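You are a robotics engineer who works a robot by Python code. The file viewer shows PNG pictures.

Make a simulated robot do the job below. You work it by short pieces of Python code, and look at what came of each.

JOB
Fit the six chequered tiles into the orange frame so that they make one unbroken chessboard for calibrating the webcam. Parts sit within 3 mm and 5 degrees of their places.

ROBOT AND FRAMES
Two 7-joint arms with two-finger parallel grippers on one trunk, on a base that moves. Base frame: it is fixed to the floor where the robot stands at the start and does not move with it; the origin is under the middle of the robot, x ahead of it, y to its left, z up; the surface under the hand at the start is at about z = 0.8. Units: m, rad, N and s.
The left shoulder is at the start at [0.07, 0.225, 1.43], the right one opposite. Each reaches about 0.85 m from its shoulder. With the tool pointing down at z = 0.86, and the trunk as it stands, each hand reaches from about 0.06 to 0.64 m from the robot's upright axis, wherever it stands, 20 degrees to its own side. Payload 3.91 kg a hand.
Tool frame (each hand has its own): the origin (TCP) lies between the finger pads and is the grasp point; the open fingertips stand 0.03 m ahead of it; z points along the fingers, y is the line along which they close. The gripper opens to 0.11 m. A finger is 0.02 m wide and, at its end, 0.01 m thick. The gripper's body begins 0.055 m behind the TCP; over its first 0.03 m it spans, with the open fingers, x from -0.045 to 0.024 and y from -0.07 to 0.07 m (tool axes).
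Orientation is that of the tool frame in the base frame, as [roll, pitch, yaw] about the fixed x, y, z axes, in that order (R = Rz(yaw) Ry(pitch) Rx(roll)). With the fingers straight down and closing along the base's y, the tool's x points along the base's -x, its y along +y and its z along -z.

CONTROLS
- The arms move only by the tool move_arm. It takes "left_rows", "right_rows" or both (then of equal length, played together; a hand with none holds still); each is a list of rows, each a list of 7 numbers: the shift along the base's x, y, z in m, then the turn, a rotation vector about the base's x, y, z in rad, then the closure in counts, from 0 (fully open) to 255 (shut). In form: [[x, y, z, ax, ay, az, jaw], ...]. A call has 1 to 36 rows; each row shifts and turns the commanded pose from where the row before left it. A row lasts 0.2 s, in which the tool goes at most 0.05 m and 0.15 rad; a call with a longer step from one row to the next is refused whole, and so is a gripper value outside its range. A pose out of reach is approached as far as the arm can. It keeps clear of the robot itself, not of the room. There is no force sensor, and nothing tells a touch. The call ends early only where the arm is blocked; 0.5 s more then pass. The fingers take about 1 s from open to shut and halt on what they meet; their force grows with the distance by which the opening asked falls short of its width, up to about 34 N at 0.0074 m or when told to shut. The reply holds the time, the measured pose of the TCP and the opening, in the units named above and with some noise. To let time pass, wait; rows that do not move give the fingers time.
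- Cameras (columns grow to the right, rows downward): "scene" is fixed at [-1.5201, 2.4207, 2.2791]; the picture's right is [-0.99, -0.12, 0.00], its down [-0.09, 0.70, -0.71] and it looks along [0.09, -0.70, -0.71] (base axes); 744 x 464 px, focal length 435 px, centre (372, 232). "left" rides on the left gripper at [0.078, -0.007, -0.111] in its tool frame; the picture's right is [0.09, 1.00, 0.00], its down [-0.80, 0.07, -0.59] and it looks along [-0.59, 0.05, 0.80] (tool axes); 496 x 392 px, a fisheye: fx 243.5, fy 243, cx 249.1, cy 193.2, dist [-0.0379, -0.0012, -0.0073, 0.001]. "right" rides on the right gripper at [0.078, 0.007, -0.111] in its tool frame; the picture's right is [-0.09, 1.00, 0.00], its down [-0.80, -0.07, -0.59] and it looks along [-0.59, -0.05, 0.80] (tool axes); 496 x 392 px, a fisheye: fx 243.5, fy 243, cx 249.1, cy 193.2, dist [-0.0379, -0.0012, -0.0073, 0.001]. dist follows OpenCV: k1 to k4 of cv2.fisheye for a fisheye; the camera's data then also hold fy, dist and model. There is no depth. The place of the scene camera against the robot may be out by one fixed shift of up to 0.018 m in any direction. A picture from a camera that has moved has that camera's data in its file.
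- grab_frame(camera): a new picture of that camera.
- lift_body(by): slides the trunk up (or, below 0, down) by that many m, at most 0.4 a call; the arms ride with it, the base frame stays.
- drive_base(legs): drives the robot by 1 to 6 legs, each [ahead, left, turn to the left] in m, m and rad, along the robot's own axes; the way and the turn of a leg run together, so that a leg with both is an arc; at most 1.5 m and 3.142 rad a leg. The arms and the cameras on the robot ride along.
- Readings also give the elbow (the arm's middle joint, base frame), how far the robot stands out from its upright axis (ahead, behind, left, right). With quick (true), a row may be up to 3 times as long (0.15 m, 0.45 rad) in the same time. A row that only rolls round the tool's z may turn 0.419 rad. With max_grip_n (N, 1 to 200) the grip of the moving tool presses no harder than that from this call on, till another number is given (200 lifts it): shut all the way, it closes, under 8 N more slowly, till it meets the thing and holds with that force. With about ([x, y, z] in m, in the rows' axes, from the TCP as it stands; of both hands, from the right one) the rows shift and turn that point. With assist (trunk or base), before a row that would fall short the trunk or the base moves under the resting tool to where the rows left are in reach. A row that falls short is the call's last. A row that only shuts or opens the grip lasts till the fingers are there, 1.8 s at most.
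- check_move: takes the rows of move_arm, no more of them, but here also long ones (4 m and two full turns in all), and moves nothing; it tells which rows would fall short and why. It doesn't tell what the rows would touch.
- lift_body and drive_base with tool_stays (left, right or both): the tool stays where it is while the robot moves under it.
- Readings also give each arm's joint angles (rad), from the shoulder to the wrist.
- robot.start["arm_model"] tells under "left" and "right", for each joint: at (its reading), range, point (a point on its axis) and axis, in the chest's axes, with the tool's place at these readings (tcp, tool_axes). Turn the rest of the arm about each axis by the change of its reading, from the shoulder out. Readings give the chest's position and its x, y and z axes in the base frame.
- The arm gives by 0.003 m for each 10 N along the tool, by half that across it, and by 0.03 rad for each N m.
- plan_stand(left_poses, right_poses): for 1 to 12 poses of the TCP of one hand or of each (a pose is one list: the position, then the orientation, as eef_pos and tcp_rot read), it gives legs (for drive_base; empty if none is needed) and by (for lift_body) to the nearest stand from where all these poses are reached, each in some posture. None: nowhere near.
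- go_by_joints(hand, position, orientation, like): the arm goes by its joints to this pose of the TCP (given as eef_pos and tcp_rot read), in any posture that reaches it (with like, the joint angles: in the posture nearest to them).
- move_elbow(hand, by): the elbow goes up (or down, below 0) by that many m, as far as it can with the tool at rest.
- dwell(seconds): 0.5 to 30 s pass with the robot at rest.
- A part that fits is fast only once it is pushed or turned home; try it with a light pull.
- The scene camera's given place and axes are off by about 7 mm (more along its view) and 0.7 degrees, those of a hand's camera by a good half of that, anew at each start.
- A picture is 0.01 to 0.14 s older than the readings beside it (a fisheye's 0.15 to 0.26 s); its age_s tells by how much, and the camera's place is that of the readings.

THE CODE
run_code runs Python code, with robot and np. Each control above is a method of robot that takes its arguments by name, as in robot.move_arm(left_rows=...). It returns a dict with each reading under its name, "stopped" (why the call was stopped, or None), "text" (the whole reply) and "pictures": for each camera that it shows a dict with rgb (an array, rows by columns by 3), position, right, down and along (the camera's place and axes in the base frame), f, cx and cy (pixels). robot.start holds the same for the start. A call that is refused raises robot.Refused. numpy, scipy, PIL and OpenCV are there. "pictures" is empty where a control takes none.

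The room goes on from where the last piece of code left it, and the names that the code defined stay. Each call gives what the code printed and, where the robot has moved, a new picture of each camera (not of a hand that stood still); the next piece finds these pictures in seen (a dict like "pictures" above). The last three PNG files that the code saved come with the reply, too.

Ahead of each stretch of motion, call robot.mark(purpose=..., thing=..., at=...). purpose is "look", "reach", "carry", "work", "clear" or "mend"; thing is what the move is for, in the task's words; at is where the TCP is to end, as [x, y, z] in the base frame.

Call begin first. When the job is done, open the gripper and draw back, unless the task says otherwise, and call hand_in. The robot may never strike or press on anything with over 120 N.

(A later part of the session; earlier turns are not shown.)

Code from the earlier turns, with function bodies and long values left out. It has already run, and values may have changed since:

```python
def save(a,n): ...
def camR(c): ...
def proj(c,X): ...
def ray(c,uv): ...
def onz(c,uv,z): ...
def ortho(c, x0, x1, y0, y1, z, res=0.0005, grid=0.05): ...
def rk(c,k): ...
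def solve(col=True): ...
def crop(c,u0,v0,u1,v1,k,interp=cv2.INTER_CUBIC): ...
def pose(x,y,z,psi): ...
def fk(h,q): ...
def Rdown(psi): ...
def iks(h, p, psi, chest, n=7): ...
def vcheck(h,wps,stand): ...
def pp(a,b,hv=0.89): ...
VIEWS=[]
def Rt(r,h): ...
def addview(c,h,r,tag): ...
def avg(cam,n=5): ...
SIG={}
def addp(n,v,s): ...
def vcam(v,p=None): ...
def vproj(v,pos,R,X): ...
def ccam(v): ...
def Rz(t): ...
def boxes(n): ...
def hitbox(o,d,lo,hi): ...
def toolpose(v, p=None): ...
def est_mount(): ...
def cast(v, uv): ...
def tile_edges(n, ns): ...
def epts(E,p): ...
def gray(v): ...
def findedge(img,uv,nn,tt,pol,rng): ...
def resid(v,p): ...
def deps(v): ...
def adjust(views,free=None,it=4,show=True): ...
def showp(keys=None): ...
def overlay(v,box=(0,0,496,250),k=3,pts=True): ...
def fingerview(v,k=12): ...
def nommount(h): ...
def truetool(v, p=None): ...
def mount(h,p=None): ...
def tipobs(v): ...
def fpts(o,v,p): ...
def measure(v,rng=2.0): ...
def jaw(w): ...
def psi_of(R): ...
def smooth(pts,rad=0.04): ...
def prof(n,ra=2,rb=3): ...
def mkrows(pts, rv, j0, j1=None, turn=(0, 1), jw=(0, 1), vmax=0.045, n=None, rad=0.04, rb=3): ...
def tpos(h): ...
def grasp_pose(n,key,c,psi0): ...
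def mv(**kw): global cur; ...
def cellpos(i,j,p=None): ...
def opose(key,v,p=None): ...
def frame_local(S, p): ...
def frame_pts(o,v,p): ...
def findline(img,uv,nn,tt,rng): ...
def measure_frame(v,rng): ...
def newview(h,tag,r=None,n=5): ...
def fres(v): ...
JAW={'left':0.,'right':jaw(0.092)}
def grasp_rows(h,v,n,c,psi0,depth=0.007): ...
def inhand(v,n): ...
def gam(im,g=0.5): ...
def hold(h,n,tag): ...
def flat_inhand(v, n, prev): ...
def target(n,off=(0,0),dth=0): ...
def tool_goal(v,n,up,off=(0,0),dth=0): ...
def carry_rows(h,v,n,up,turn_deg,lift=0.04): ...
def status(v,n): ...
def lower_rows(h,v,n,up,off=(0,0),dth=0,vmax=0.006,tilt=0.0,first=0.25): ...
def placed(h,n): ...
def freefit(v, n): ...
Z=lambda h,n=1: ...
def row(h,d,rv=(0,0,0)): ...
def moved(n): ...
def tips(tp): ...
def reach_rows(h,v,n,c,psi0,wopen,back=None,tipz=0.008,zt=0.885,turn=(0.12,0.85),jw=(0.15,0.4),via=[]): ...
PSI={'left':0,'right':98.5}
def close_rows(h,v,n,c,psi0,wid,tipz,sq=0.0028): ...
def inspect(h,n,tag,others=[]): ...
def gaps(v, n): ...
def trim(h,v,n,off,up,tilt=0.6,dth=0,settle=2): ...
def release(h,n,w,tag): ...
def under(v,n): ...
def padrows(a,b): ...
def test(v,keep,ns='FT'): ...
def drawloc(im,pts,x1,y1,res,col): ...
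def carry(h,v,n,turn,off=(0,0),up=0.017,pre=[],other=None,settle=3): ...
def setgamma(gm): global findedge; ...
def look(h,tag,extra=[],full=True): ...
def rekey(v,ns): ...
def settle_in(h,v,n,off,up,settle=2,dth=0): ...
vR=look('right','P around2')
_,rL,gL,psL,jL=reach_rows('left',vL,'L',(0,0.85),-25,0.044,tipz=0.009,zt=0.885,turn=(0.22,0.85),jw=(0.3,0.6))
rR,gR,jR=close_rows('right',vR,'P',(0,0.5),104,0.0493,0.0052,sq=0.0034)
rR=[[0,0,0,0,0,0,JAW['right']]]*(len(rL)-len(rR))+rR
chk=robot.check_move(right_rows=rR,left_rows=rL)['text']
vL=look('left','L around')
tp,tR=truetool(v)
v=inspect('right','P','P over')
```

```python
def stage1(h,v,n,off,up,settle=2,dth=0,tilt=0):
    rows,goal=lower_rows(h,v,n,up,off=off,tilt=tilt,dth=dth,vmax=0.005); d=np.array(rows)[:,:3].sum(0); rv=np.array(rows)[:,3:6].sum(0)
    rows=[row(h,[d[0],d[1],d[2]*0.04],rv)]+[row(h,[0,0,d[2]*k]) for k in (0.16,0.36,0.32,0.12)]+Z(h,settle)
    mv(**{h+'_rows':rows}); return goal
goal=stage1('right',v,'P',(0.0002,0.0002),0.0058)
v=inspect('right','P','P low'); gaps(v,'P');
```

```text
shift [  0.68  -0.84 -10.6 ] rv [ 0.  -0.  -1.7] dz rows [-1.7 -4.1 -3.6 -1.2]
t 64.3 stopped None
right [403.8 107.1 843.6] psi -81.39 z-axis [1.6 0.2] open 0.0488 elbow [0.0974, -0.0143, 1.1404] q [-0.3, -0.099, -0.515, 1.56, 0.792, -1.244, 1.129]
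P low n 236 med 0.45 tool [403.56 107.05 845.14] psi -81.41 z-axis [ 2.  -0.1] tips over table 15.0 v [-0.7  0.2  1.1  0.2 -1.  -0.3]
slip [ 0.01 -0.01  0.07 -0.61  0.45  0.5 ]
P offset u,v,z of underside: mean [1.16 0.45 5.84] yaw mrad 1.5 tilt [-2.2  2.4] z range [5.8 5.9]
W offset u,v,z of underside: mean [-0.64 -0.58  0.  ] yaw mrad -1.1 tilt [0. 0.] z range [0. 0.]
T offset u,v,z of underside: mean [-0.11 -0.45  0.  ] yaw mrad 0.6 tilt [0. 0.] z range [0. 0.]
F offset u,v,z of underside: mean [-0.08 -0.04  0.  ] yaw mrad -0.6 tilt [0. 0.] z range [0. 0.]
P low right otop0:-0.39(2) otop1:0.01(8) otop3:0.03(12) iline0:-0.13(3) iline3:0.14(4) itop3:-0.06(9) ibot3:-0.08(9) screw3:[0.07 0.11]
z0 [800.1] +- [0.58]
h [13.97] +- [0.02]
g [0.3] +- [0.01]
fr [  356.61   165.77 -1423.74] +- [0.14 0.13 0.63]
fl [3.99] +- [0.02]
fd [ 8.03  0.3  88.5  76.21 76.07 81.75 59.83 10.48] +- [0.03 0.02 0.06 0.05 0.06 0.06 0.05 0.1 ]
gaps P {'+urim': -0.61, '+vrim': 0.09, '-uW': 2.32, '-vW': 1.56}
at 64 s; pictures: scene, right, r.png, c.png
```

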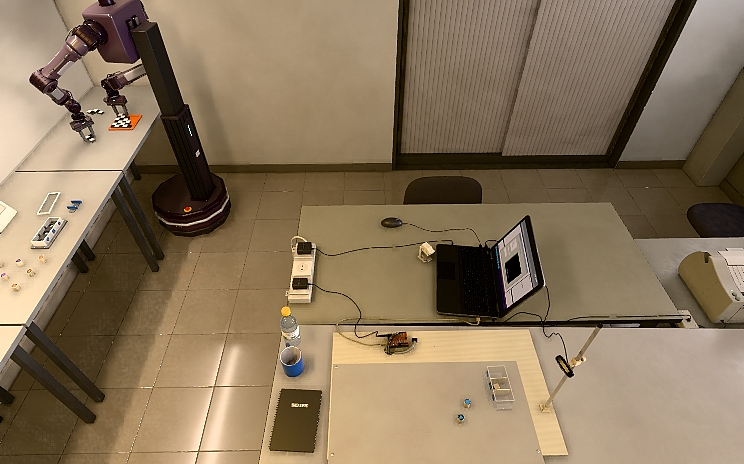

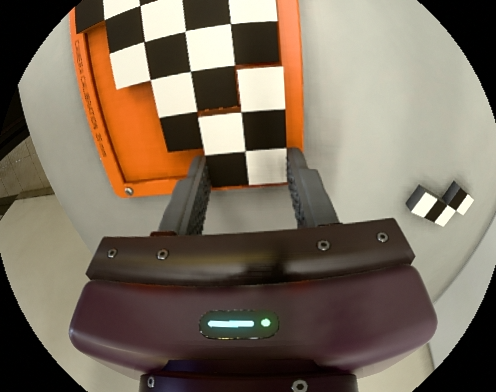

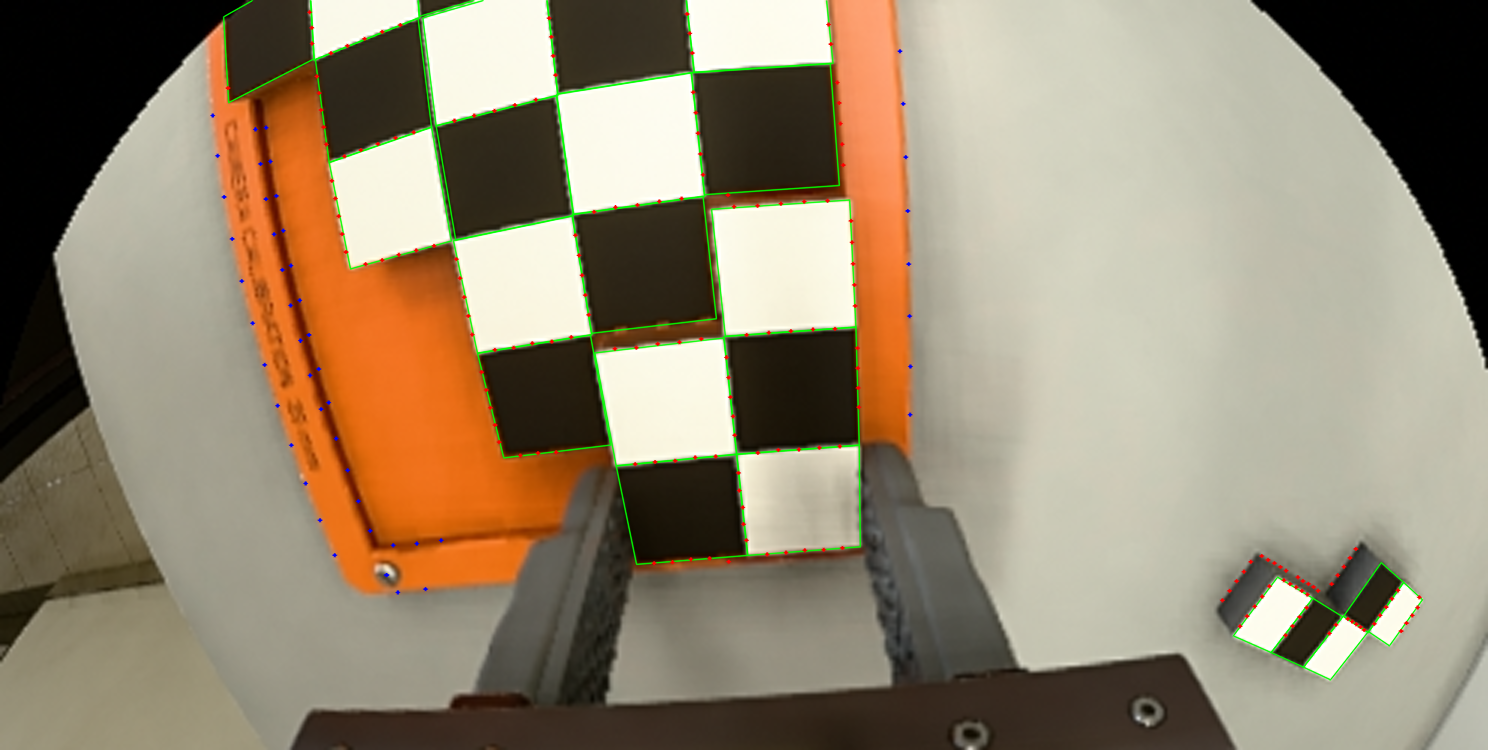

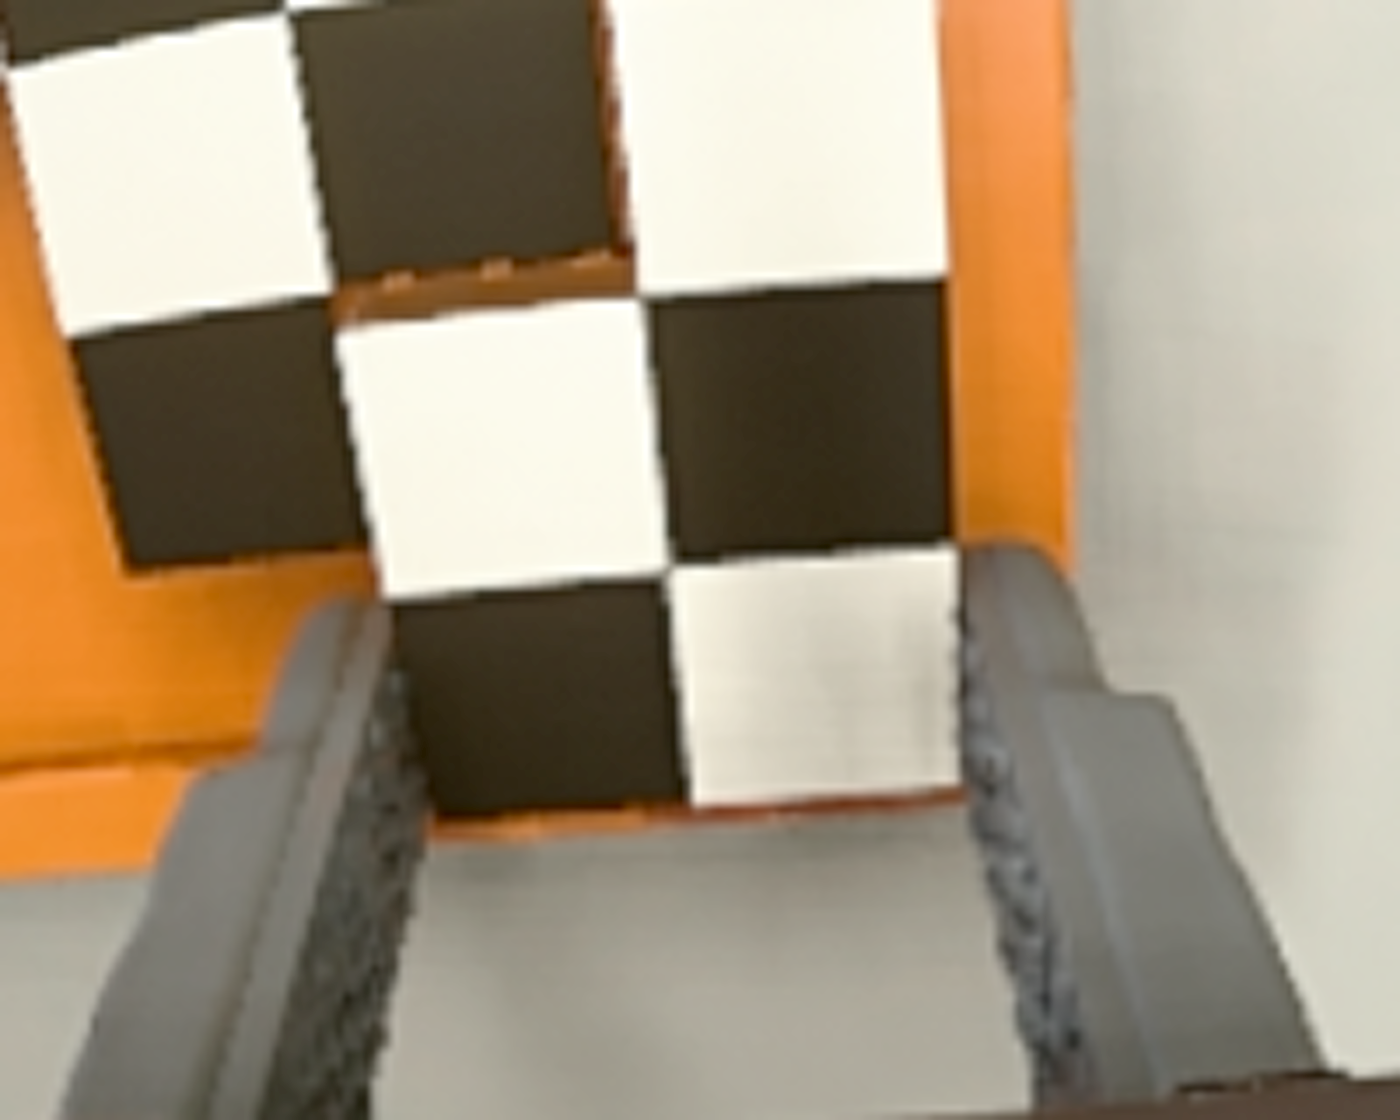

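```python
goal=settle_in('right',v,'P',(-0.0004,-0.0003),0.0015)
v=inspect('right','P','P in'); gaps(v,'P')
if under(v,'P')<0.0027: v=release('right','P',0.058,'P set')
```

```text
shift [-1.01  1.43 -4.34] rv [ 0.  -0.  -1.5] dz rows [-2.5 -1.8]
t 65.6 stopped None
right [403.2 109.  838.7] psi -81.39 z-axis [1.6 0.2] open 0.0488 elbow [0.0973, -0.0129, 1.1391] q [-0.304, -0.11, -0.506, 1.545, 0.78, -1.229, 1.133]
P in n 230 med 0.49 tool [402.06 108.63 841.29] psi -81.42 z-axis [1.1 0.5] tips over table 11.1 v [-0.2  1.1 -0.2  0.   0.1 -0.7]
slip [ 0.01  0.02 -0.11  0.6  -0.27  2.04]
P offset u,v,z of underside: mean [-0.88 -0.79  2.13] yaw mrad 2.0 tilt [-0.5  2.2] z range [2.1 2.2]
W offset u,v,z of underside: mean [-0.69 -0.59  0.  ] yaw mrad -1.4 tilt [0. 0.] z range [0. 0.]
T offset u,v,z of underside: mean [-0.16 -0.47  0.  ] yaw mrad 0.5 tilt [0. 0.] z range [0. 0.]
F offset u,v,z of underside: mean [-0.12 -0.06  0.  ] yaw mrad -0.9 tilt [0. 0.] z range [0. 0.]
P in right otop0:-0.26(8) otop1:-0.13(8) otop3:0.07(12) iline0:0.02(3) iline3:0.06(3) itop3:-0.02(10) ibot3:-0.02(10) screw3:[ 0.03 -0.46]
z0 [800.19] +- [0.58]
h [13.97] +- [0.02]
g [0.3] +- [0.01]
fr [  356.59   165.68 -1423.82] +- [0.14 0.13 0.63]
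fl [3.99] +- [0.02]
fd [ 8.03  0.3  88.54 76.23 76.09 81.78 59.84 10.5 ] +- [0.03 0.02 0.05 0.05 0.06 0.06 0.05 0.1 ]
gaps P {'+urim': 1.43, '+vrim': 1.33, '-uW': 0.31, '-vW': 0.31}
t 66.8 stopped None
right [403.  107.6 840. ] psi -81.39 z-axis [0.4 0.1] open 0.0578 elbow [0.1003, -0.0133, 1.1434] q [-0.3, -0.11, -0.506, 1.543, 0.782, -1.23, 1.131]
P set n 224 med 0.49 tool [402.71 108.31 840.61] psi -81.42 z-axis [ 0.7 -1.7] tips over table 10.5 v [-1.   0.3  0.9  1.1 -0.1  1.1]
free: P offset u,v,z of underside: mean [-0.51 -0.88  0.45] yaw mrad 2.2 tilt [ 8. -3.] z range [0.2 0.7]
W offset u,v,z of underside: mean [-0.75 -0.58  0.  ] yaw mrad -1.3 tilt [0. 0.] z range [0. 0.]
T offset u,v,z of underside: mean [-0.21 -0.47  0.  ] yaw mrad 0.2 tilt [0. 0.] z range [0. 0.]
F offset u,v,z of underside: mean [-0.17 -0.05  0.  ] yaw mrad -1.1 tilt [0. 0.] z range [0. 0.]
P offset u,v,z of underside: mean [-0.22 -0.92  0.  ] yaw mrad 1.0 tilt [0. 0.] z range [0. 0.]
gaps P {'+urim': 0.79, '+vrim': 1.49, '-uW': 1.04, '-vW': 0.2}
P set right otop0:-0.26(7) otop1:-0.02(7) otop3:0.06(12) iline0:-0.06(2) iline3:-0.02(2) itop3:-0.03(11) ibot3:0.01(11) screw3:[ 0.08 -0.38]
at 67 s; pictures: scene, right, r.png, c.png
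```

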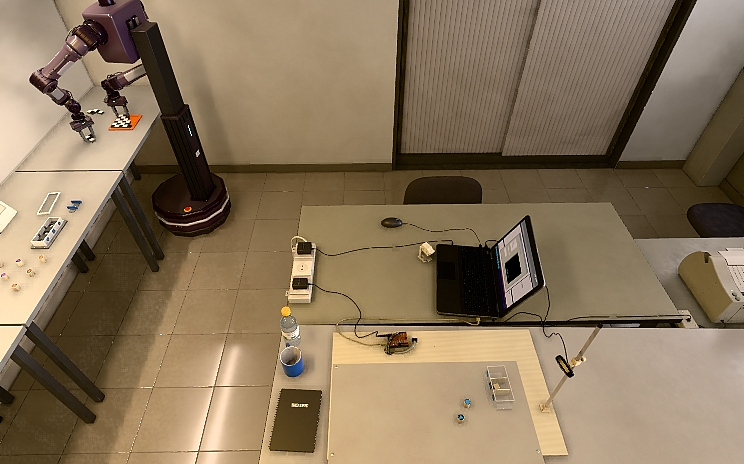

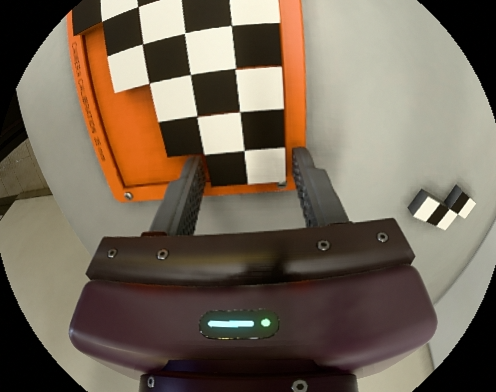

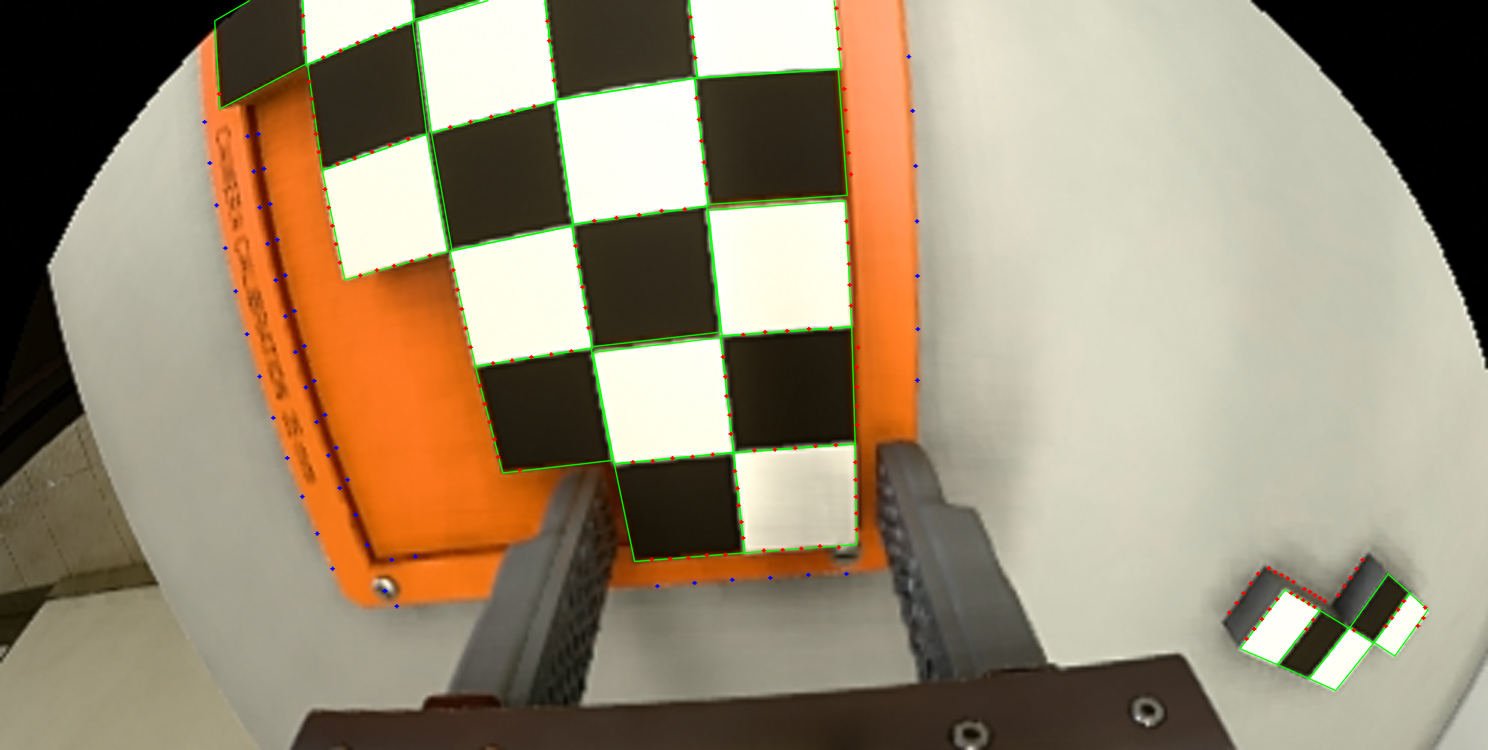

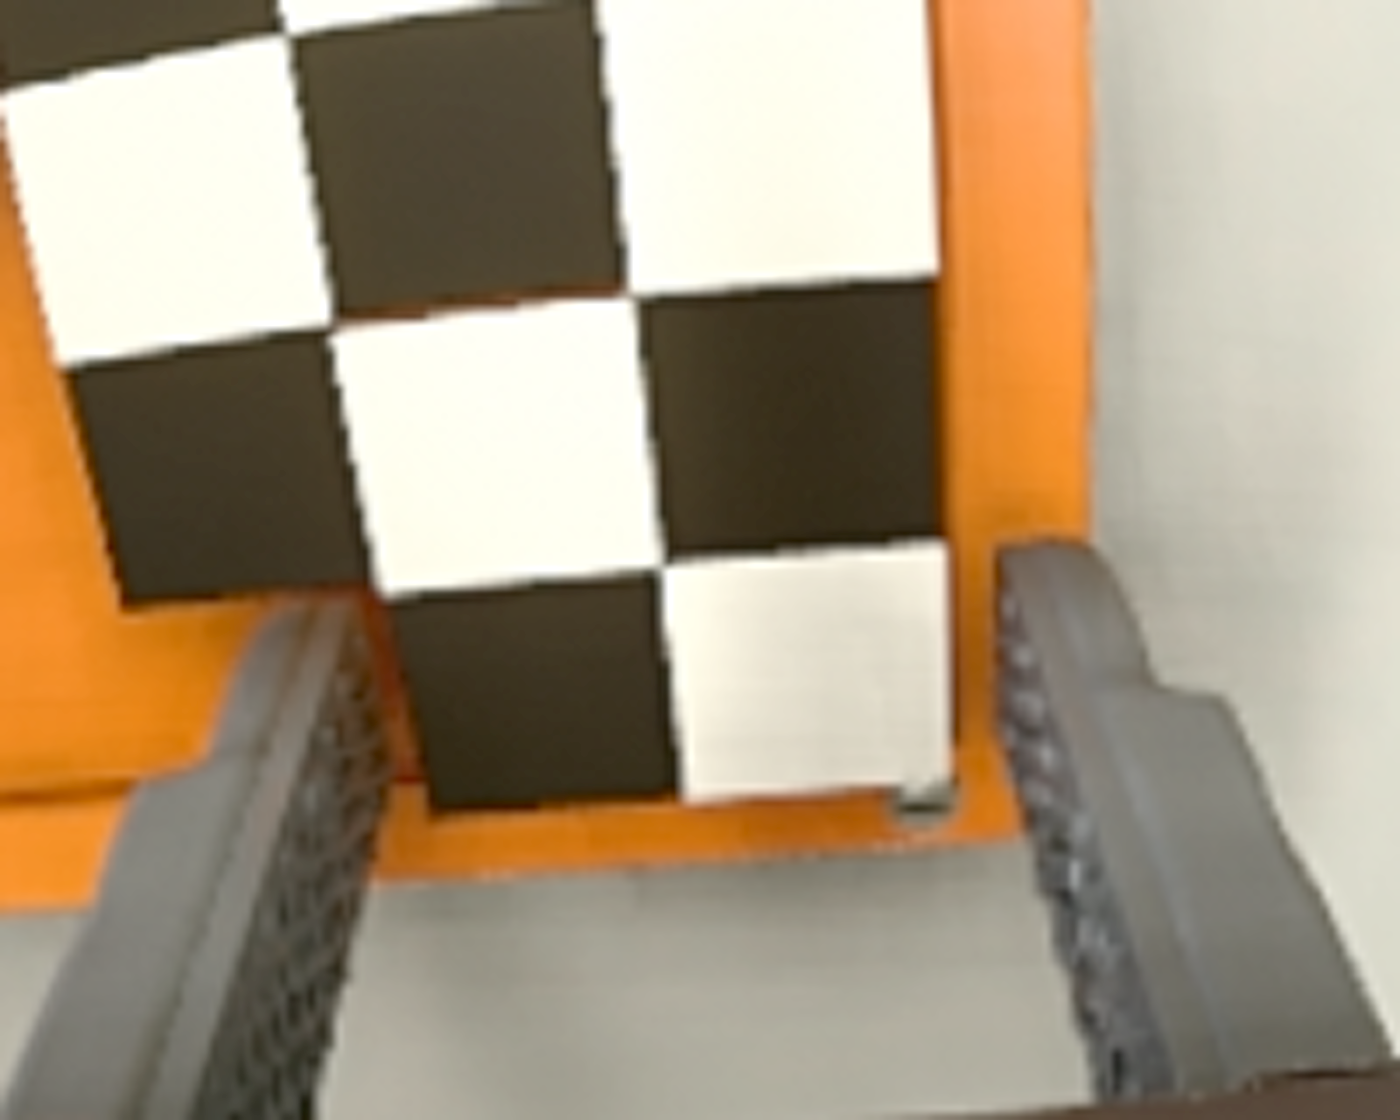

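```python
for w in VIEWS:
    if 'grip' in w['tag']: print(w['tag'],'tips over table %.1f'%(tips(truetool(w)[0])*1000))
rekey(v,'FTW')
for n in 'FTWP': status(v,n)
_,rR,gR,psR,jR=reach_rows('right',v,'N',(-0.5,2),-17,0.066,tipz=0.009,zt=0.885,turn=(0.2,0.85),jw=(0.3,0.6))
rR=rR+[rR[-1]]
print(np.cumsum(np.array(rR)[:,:3],0)[:4]*1000)
chk=robot.check_move(right_rows=rR)['text']; print(chk); assert 'every' in chk
robot.mark(purpose='reach',thing='N-shaped chequered tile',at=[float(x) for x in gR])
mv(right_rows=rR); JAW['right']=jR; PSI['right']=psR
v=look('right','N around'); inhand(v,'N'); save(overlay(v),'r.png')
```

```text
F grip tips over table 6.5
F grip2 tips over table 2.1
T grip tips over table 5.6
W grip tips over table 5.1
P grip tips over table 5.2
F offset u,v,z of underside: mean [-0.32 -0.01  0.  ] yaw mrad -3.1 tilt [0. 0.] z range [0. 0.]
T offset u,v,z of underside: mean [-0.38 -0.4   0.  ] yaw mrad -2.7 tilt [0. 0.] z range [0. 0.]
W offset u,v,z of underside: mean [-0.91 -0.55  0.  ] yaw mrad -1.9 tilt [0. 0.] z range [0. 0.]
P offset u,v,z of underside: mean [-0.35 -0.91  0.  ] yaw mrad 0.6 tilt [0. 0.] z range [0. 0.]
right goal [626.665  74.556 839.165] psi -16.9 turn 64.6 rows 15
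[[ 0.     0.     8.486]
 [ 1.019 -0.154 28.994]
 [19.227 -2.91  42.869]
 [43.102 -6.524 44.344]]
every row is in reach
t 70.3 stopped None
right [627.3  75.  837.9] psi -17.05 z-axis [-2.5  5.6] open 0.0659 elbow [0.2996, -0.0101, 1.1619] q [0.382, -0.141, -0.22, 0.848, 0.127, -1.246, 0.433]
N around n 78 med 0.70 tool [626.8   75.19 839.91] psi -17.01 z-axis [-0.5  7.3] tips over table 9.7 v [ 0.9  1.4 -0.5  1.1 -0.1  1.5]
N in tool: origin [ 49.9  -13.55  25.78] normal [    2.6     6.9 -1000. ] yaw -90.08 | world [575.1   77.01 814.17] normal [0. 0.] yaw -106.93
at 70 s; pictures: scene, right, r.png
```

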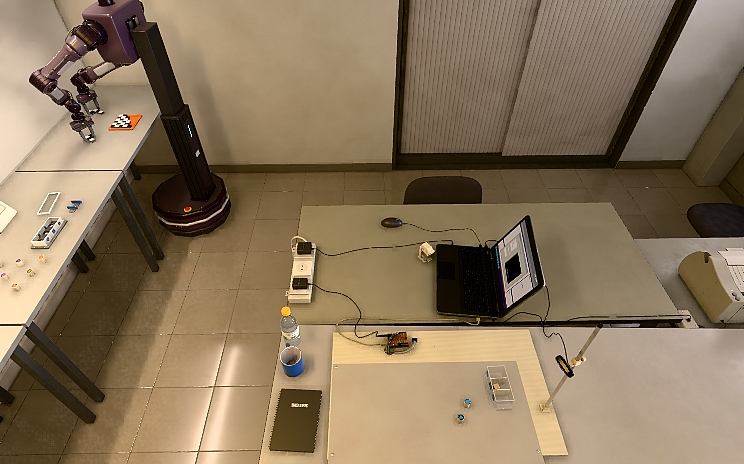

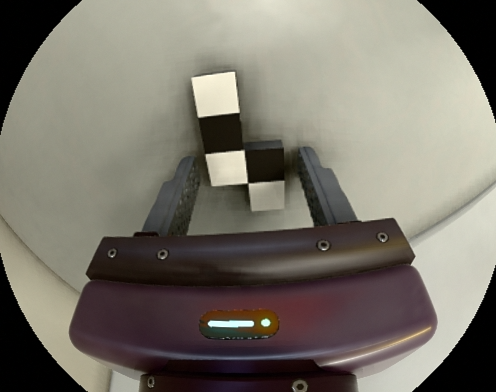

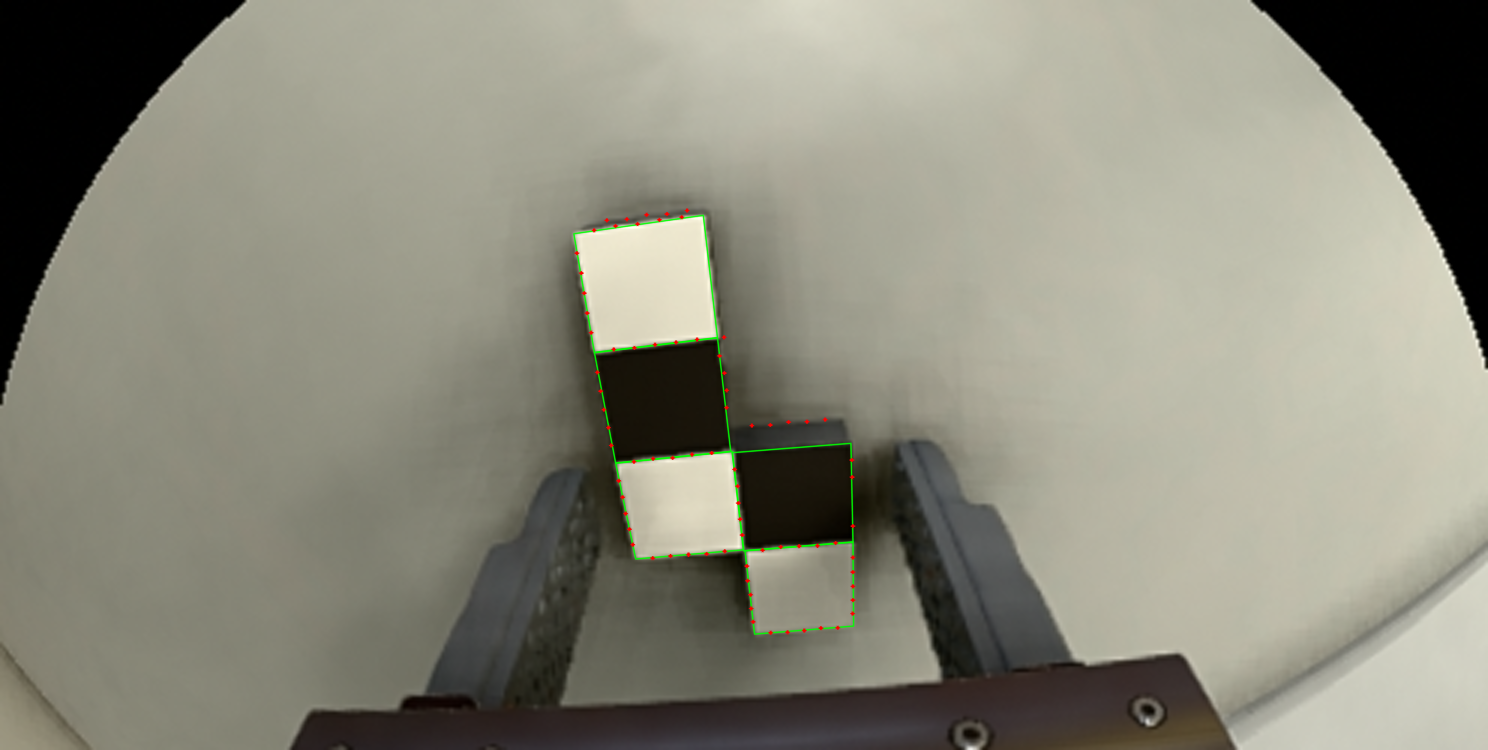

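```python
rows,goal,j=close_rows('right',v,'N',(-0.5,2),-17,0.0493,0.0057,sq=0.003)
robot.mark(purpose='reach',thing='N-shaped chequered tile',at=[float(x) for x in goal])
mv(right_rows=rows); JAW['right']=j
v=hold('right','N','N grip'); inhand(v,'N'); flat_inhand(v,'N','t_N'); tp,tR=truetool(v); print(tp*1000,tR[:2,2]*1000,tips(tp))
save(overlay(v,(150,60,350,220),7),'r.png')
```

```text
shift [-0.23 -0.78 -4.01] rv [-5.1 -0.4  1.3] [117, 131, 148]
t 71.6 stopped None
right [627.2  74.1 833.6] psi -16.93 z-axis [-6.  -6.1] open 0.0487 elbow [0.3022, -0.01, 1.1653] q [0.398, -0.143, -0.229, 0.815, 0.133, -1.234, 0.438]
N in tool: origin [ 49.81 -12.61  21.59] normal [    3.6    -6.  -1000. ] yaw -90.09 | world [575.83  76.62 814.72] normal [0.7 0.2] yaw -106.97
flat - free [-0.02 -0.09 -0.08  0.91 -0.09  0.96]
N in tool: origin [ 49.93 -12.61  21.59] normal [    4.3    -6.4 -1000. ] yaw -90.06 | world [575.71  76.65 814.19] normal [0. 0.] yaw -107.00
[627.269  74.16  835.484] [-5.965 -4.885] 0.005266399103523223
at 72 s; pictures: scene, right, r.png
```

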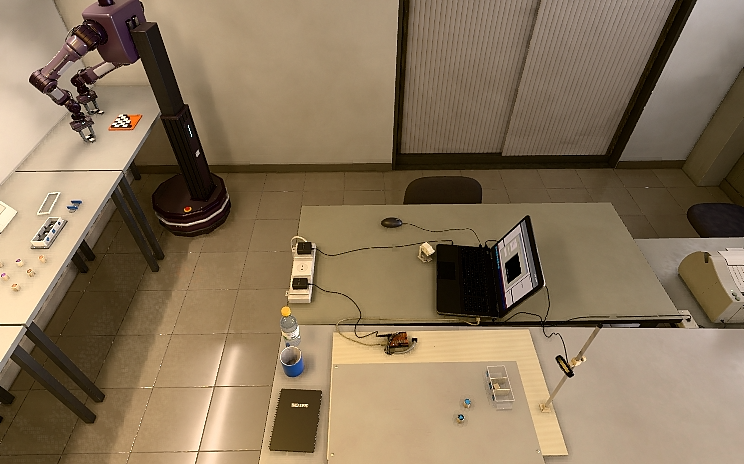

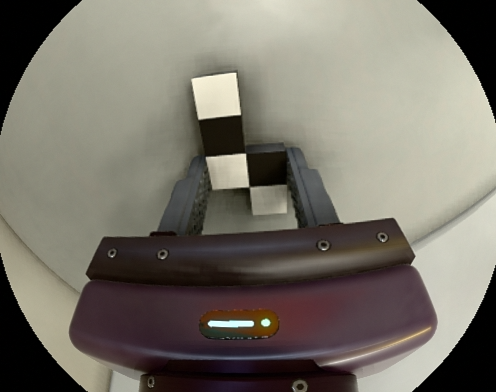

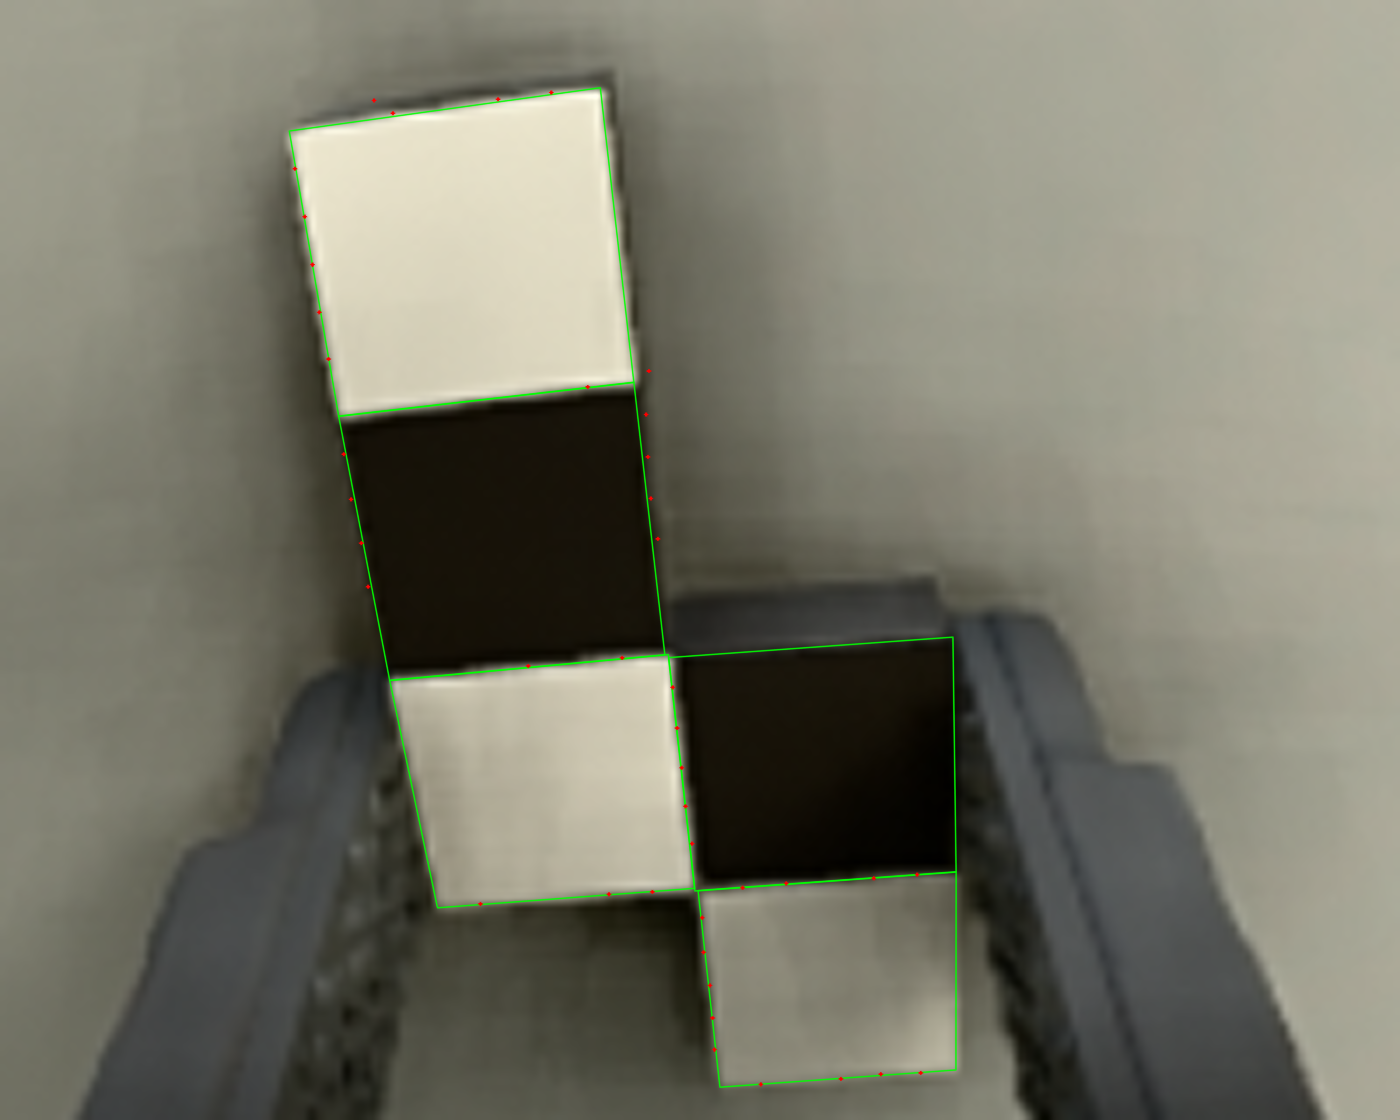

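```python
measure(v,2); adjust(VIEWS,it=2,show=False)
carry('right',v,'N',-65,off=(0.0010,-0.0017),up=0.017)
SIG['h_N'][:]=[.001,.001,.0005,.01,.01,.01]
v=inspect('right','N','N over'); gaps(v,'N');
```

```text
goal [319.954 146.631 856.574] turn -64.6 rows 15
every row is in reach
t 74.7 stopped None
right [319.1 146.1 855.6] psi -81.28 z-axis [-6.2 -3. ] open 0.0487 elbow [0.0601, -0.0409, 1.15] q [-0.421, -0.003, -0.775, 1.66, 0.955, -1.211, 1.225]
N over n 240 med 0.67 tool [319.34 146.27 856.36] psi -81.40 z-axis [-5.7 -5.3] tips over table 26.2 v [-0.8  0.2 -0.5 -0.7 -0.6 -1.1]
slip [-0.03  0.2  -0.1  -3.63 -1.22 -3.53]
N offset u,v,z of underside: mean [ 1.51 -2.51 16.86] yaw mrad 5.9 tilt [-6.7  2.8] z range [16.6 17.1]
W offset u,v,z of underside: mean [-0.83 -0.52  0.  ] yaw mrad -1.8 tilt [0. 0.] z range [0. 0.]
T offset u,v,z of underside: mean [-0.31 -0.32  0.  ] yaw mrad -1.2 tilt [0. 0.] z range [0. 0.]
F offset u,v,z of underside: mean [-0.23  0.01  0.  ] yaw mrad -2.8 tilt [0. 0.] z range [0. 0.]
P offset u,v,z of underside: mean [-0.28 -0.88  0.  ] yaw mrad 0.8 tilt [0. 0.] z range [0. 0.]
N over right otop1:0.05(14) otop2:0.00(14) otop3:0.06(8) itop0:0.03(3) ibot0:0.04(3) blk1:0.01(5) blk2:-0.60(5) screw1:[ 0.38 -0.02] screw2:[ 0.35 -0.14]
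z0 [800.2] +- [0.57]
h [13.97] +- [0.02]
g [0.3] +- [0.01]
fr [  356.62   165.58 -1424.25] +- [0.13 0.12 0.61]
fl [3.99] +- [0.02]
fd [ 8.04  0.29 88.56 76.24 76.07 81.78 59.84 10.52] +- [0.03 0.02 0.05 0.05 0.05 0.05 0.05 0.1 ]
gaps N {'+vT': 2.75, '+vW': 2.22, '-uT': 2.23, '-vrim': -2.23}
at 75 s; pictures: scene, right, r.png, c.png
```

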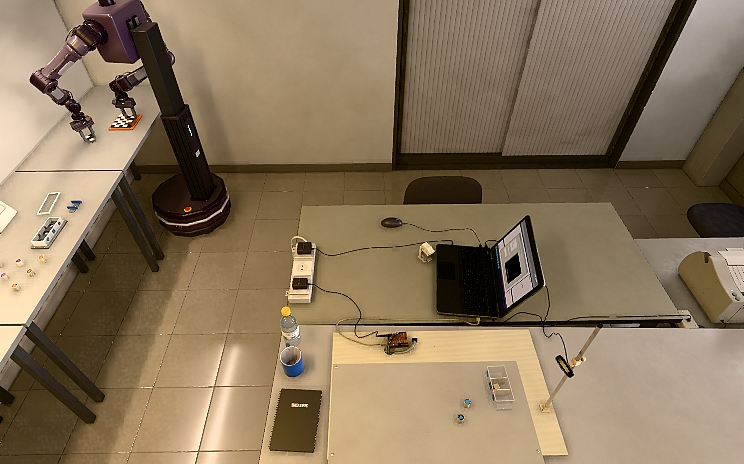

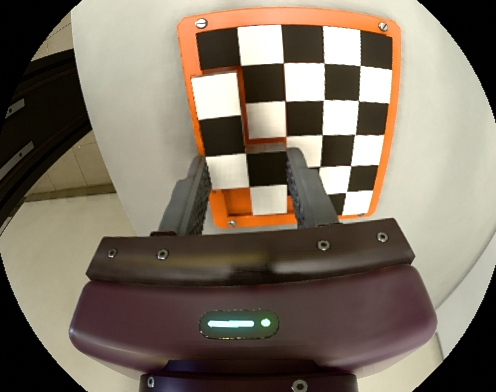

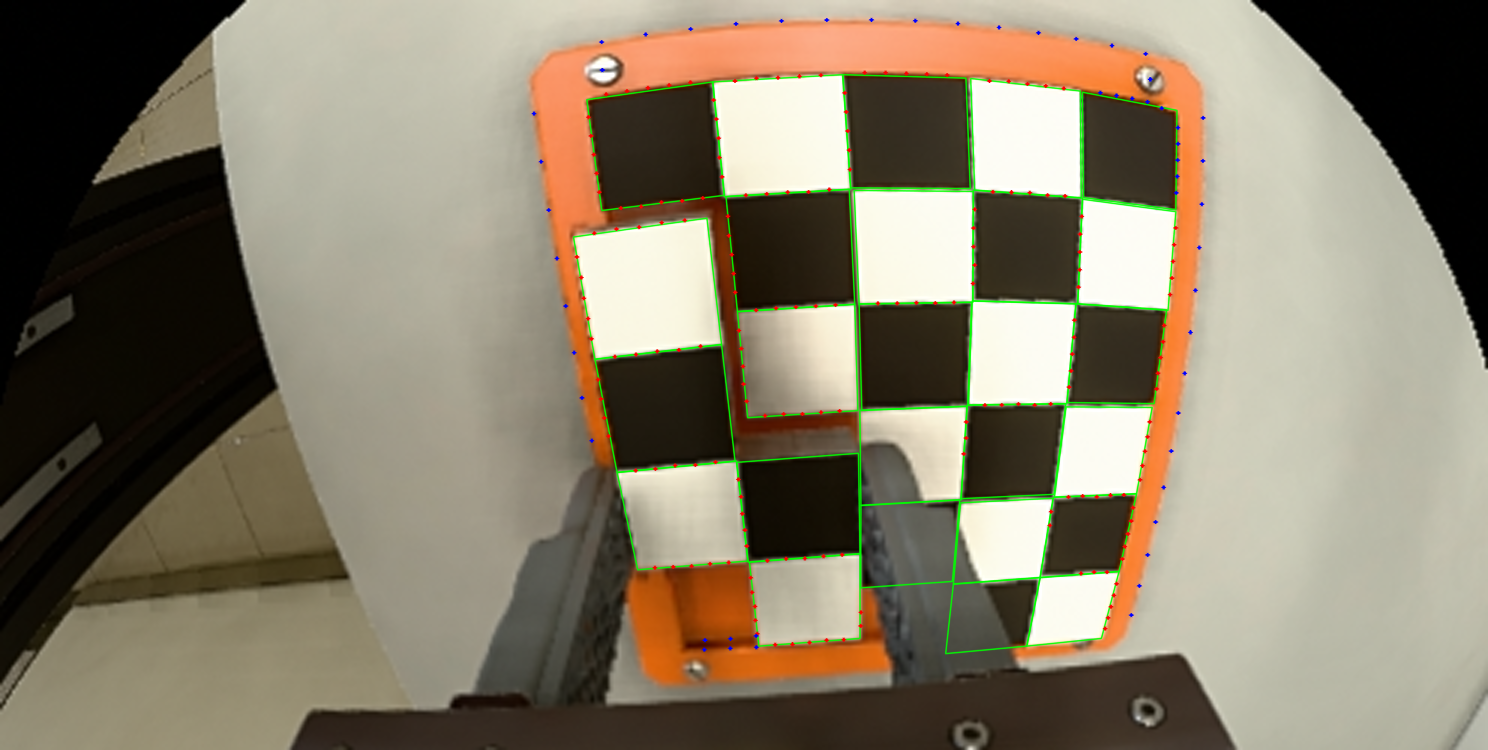

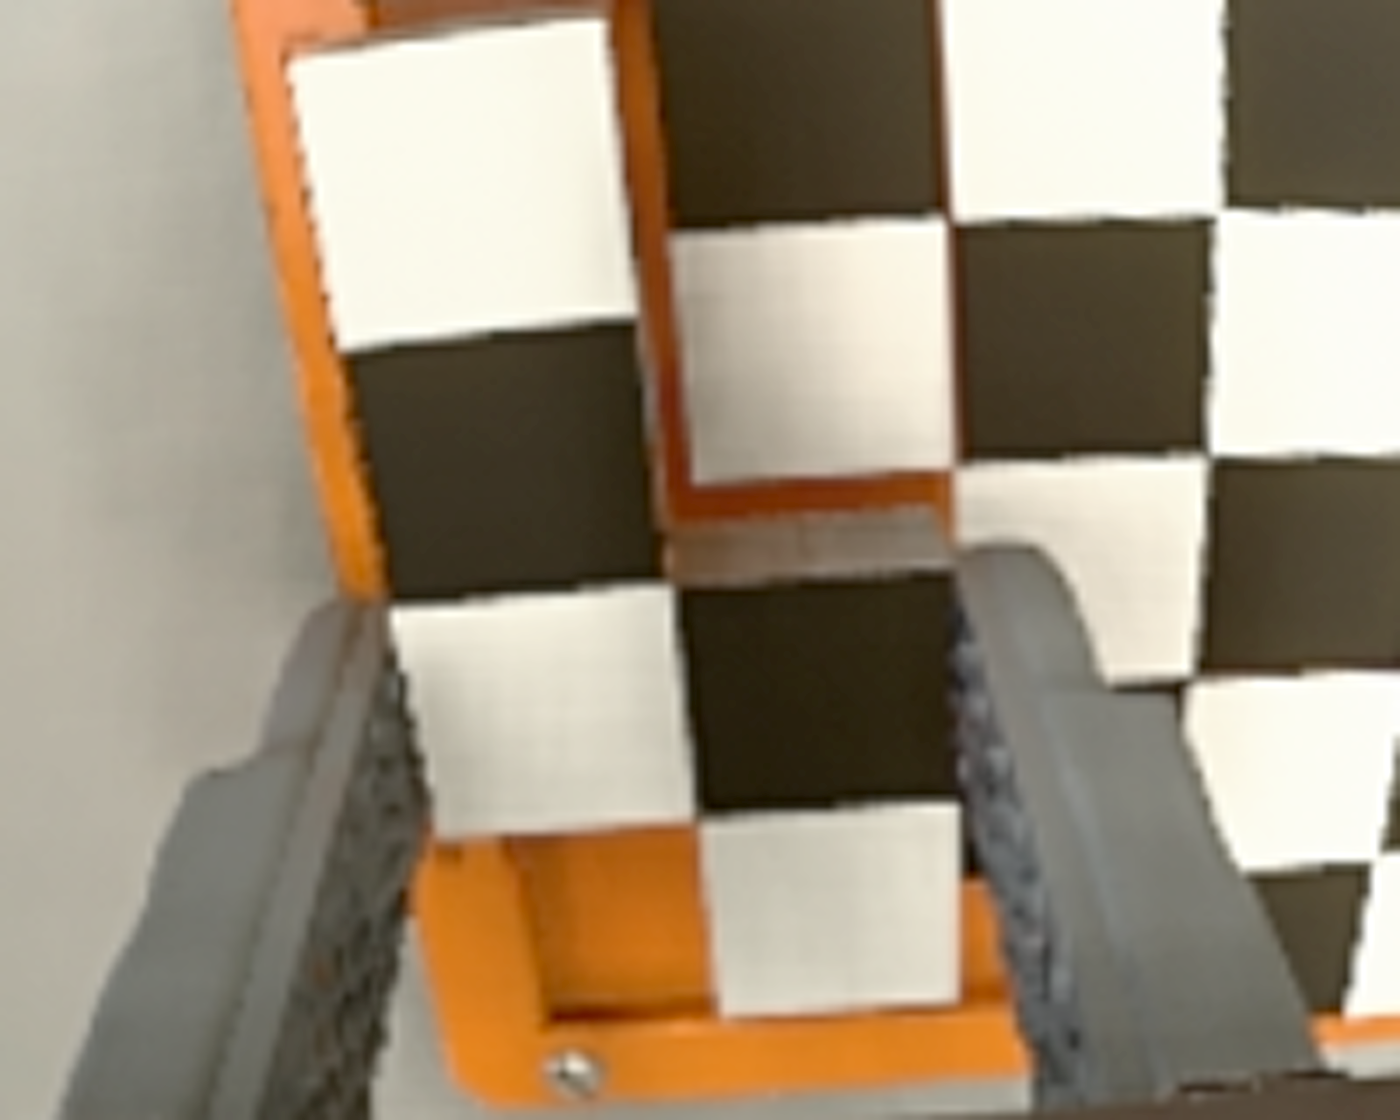

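```python
def sink_slide(h,v,n,off,up,settle=2):
    rows,goal=lower_rows(h,v,n,up,off=off,tilt=0,vmax=0.005); d=np.array(rows)[:,:3].sum(0); rv=np.array(rows)[:,3:6].sum(0); l=np.r_[d[:2],0]; z=np.array([0,0,d[2]])
    rows=[row(h,z*0.3,rv),row(h,z*0.5),row(h,z*0.2+l*0.1),row(h,l*0.5),row(h,l*0.4)]+Z(h,settle)
    mv(**{h+'_rows':rows}); return goal
goal=sink_slide('right',v,'N',(-0.0001,0.0005),0.0116)
v=inspect('right','N','N in',[moved(n) for n in 'TWFP']); gaps(v,'N');
```

```text
shift [ 2.68  2.01 -5.26] rv [ 0.  -0.  -5.9] dz rows [-1.4 -2.9 -1. ]
t 76.2 stopped None
right [322.9 147.6 850.4] psi -81.74 z-axis [-5.3  4.3] open 0.0487 elbow [0.0592, -0.0345, 1.1513] q [-0.428, -0.03, -0.74, 1.639, 0.916, -1.194, 1.234]
N in n 213 med 0.65 tool [322.14 148.07 850.96] psi -81.83 z-axis [-7.6  2.2] tips over table 20.8 v [ 0.   0.1 -0.  -0.3  0.1 -0.9]
slip [-0.   -0.03  0.1   0.75  2.09  1.13]
N offset u,v,z of underside: mean [-0.12  0.62 11.48] yaw mrad -1.3 tilt [0.6 1.3] z range [11.4 11.5]
W offset u,v,z of underside: mean [-0.62  0.09  0.  ] yaw mrad -7.8 tilt [0. 0.] z range [0. 0.]
T offset u,v,z of underside: mean [-0.31  0.35  0.  ] yaw mrad -3.8 tilt [0. 0.] z range [0. 0.]
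F offset u,v,z of underside: mean [-0.12 -0.05  0.  ] yaw mrad -7.1 tilt [0. 0.] z range [0. 0.]
P offset u,v,z of underside: mean [-0.01 -0.38  0.  ] yaw mrad -4.7 tilt [0. 0.] z range [0. 0.]
N in right otop1:-0.02(14) otop2:0.04(14) otop3:0.00(7) iline3:-0.01(1) ibot0:-0.05(3) blk1:-0.01(5) blk2:-0.59(5) screw1:[ 0.23 -0.07] screw2:[ 0.22 -0.11]
z0 [800.21] +- [0.57]
h [13.97] +- [0.02]
g [0.3] +- [0.01]
fr [  356.62   165.58 -1424.18] +- [0.12 0.12 0.61]
fl [3.99] +- [0.02]
fd [ 8.04  0.29 88.54 76.24 76.06 81.77 59.85 10.51] +- [0.03 0.02 0.05 0.04 0.05 0.05 0.05 0.1 ]
gaps N {'+vT': 0.13, '+vW': -0.21, '-uT': 0.76, '-vrim': 1.18}
at 76 s; pictures: scene, right, r.png, c.png
```

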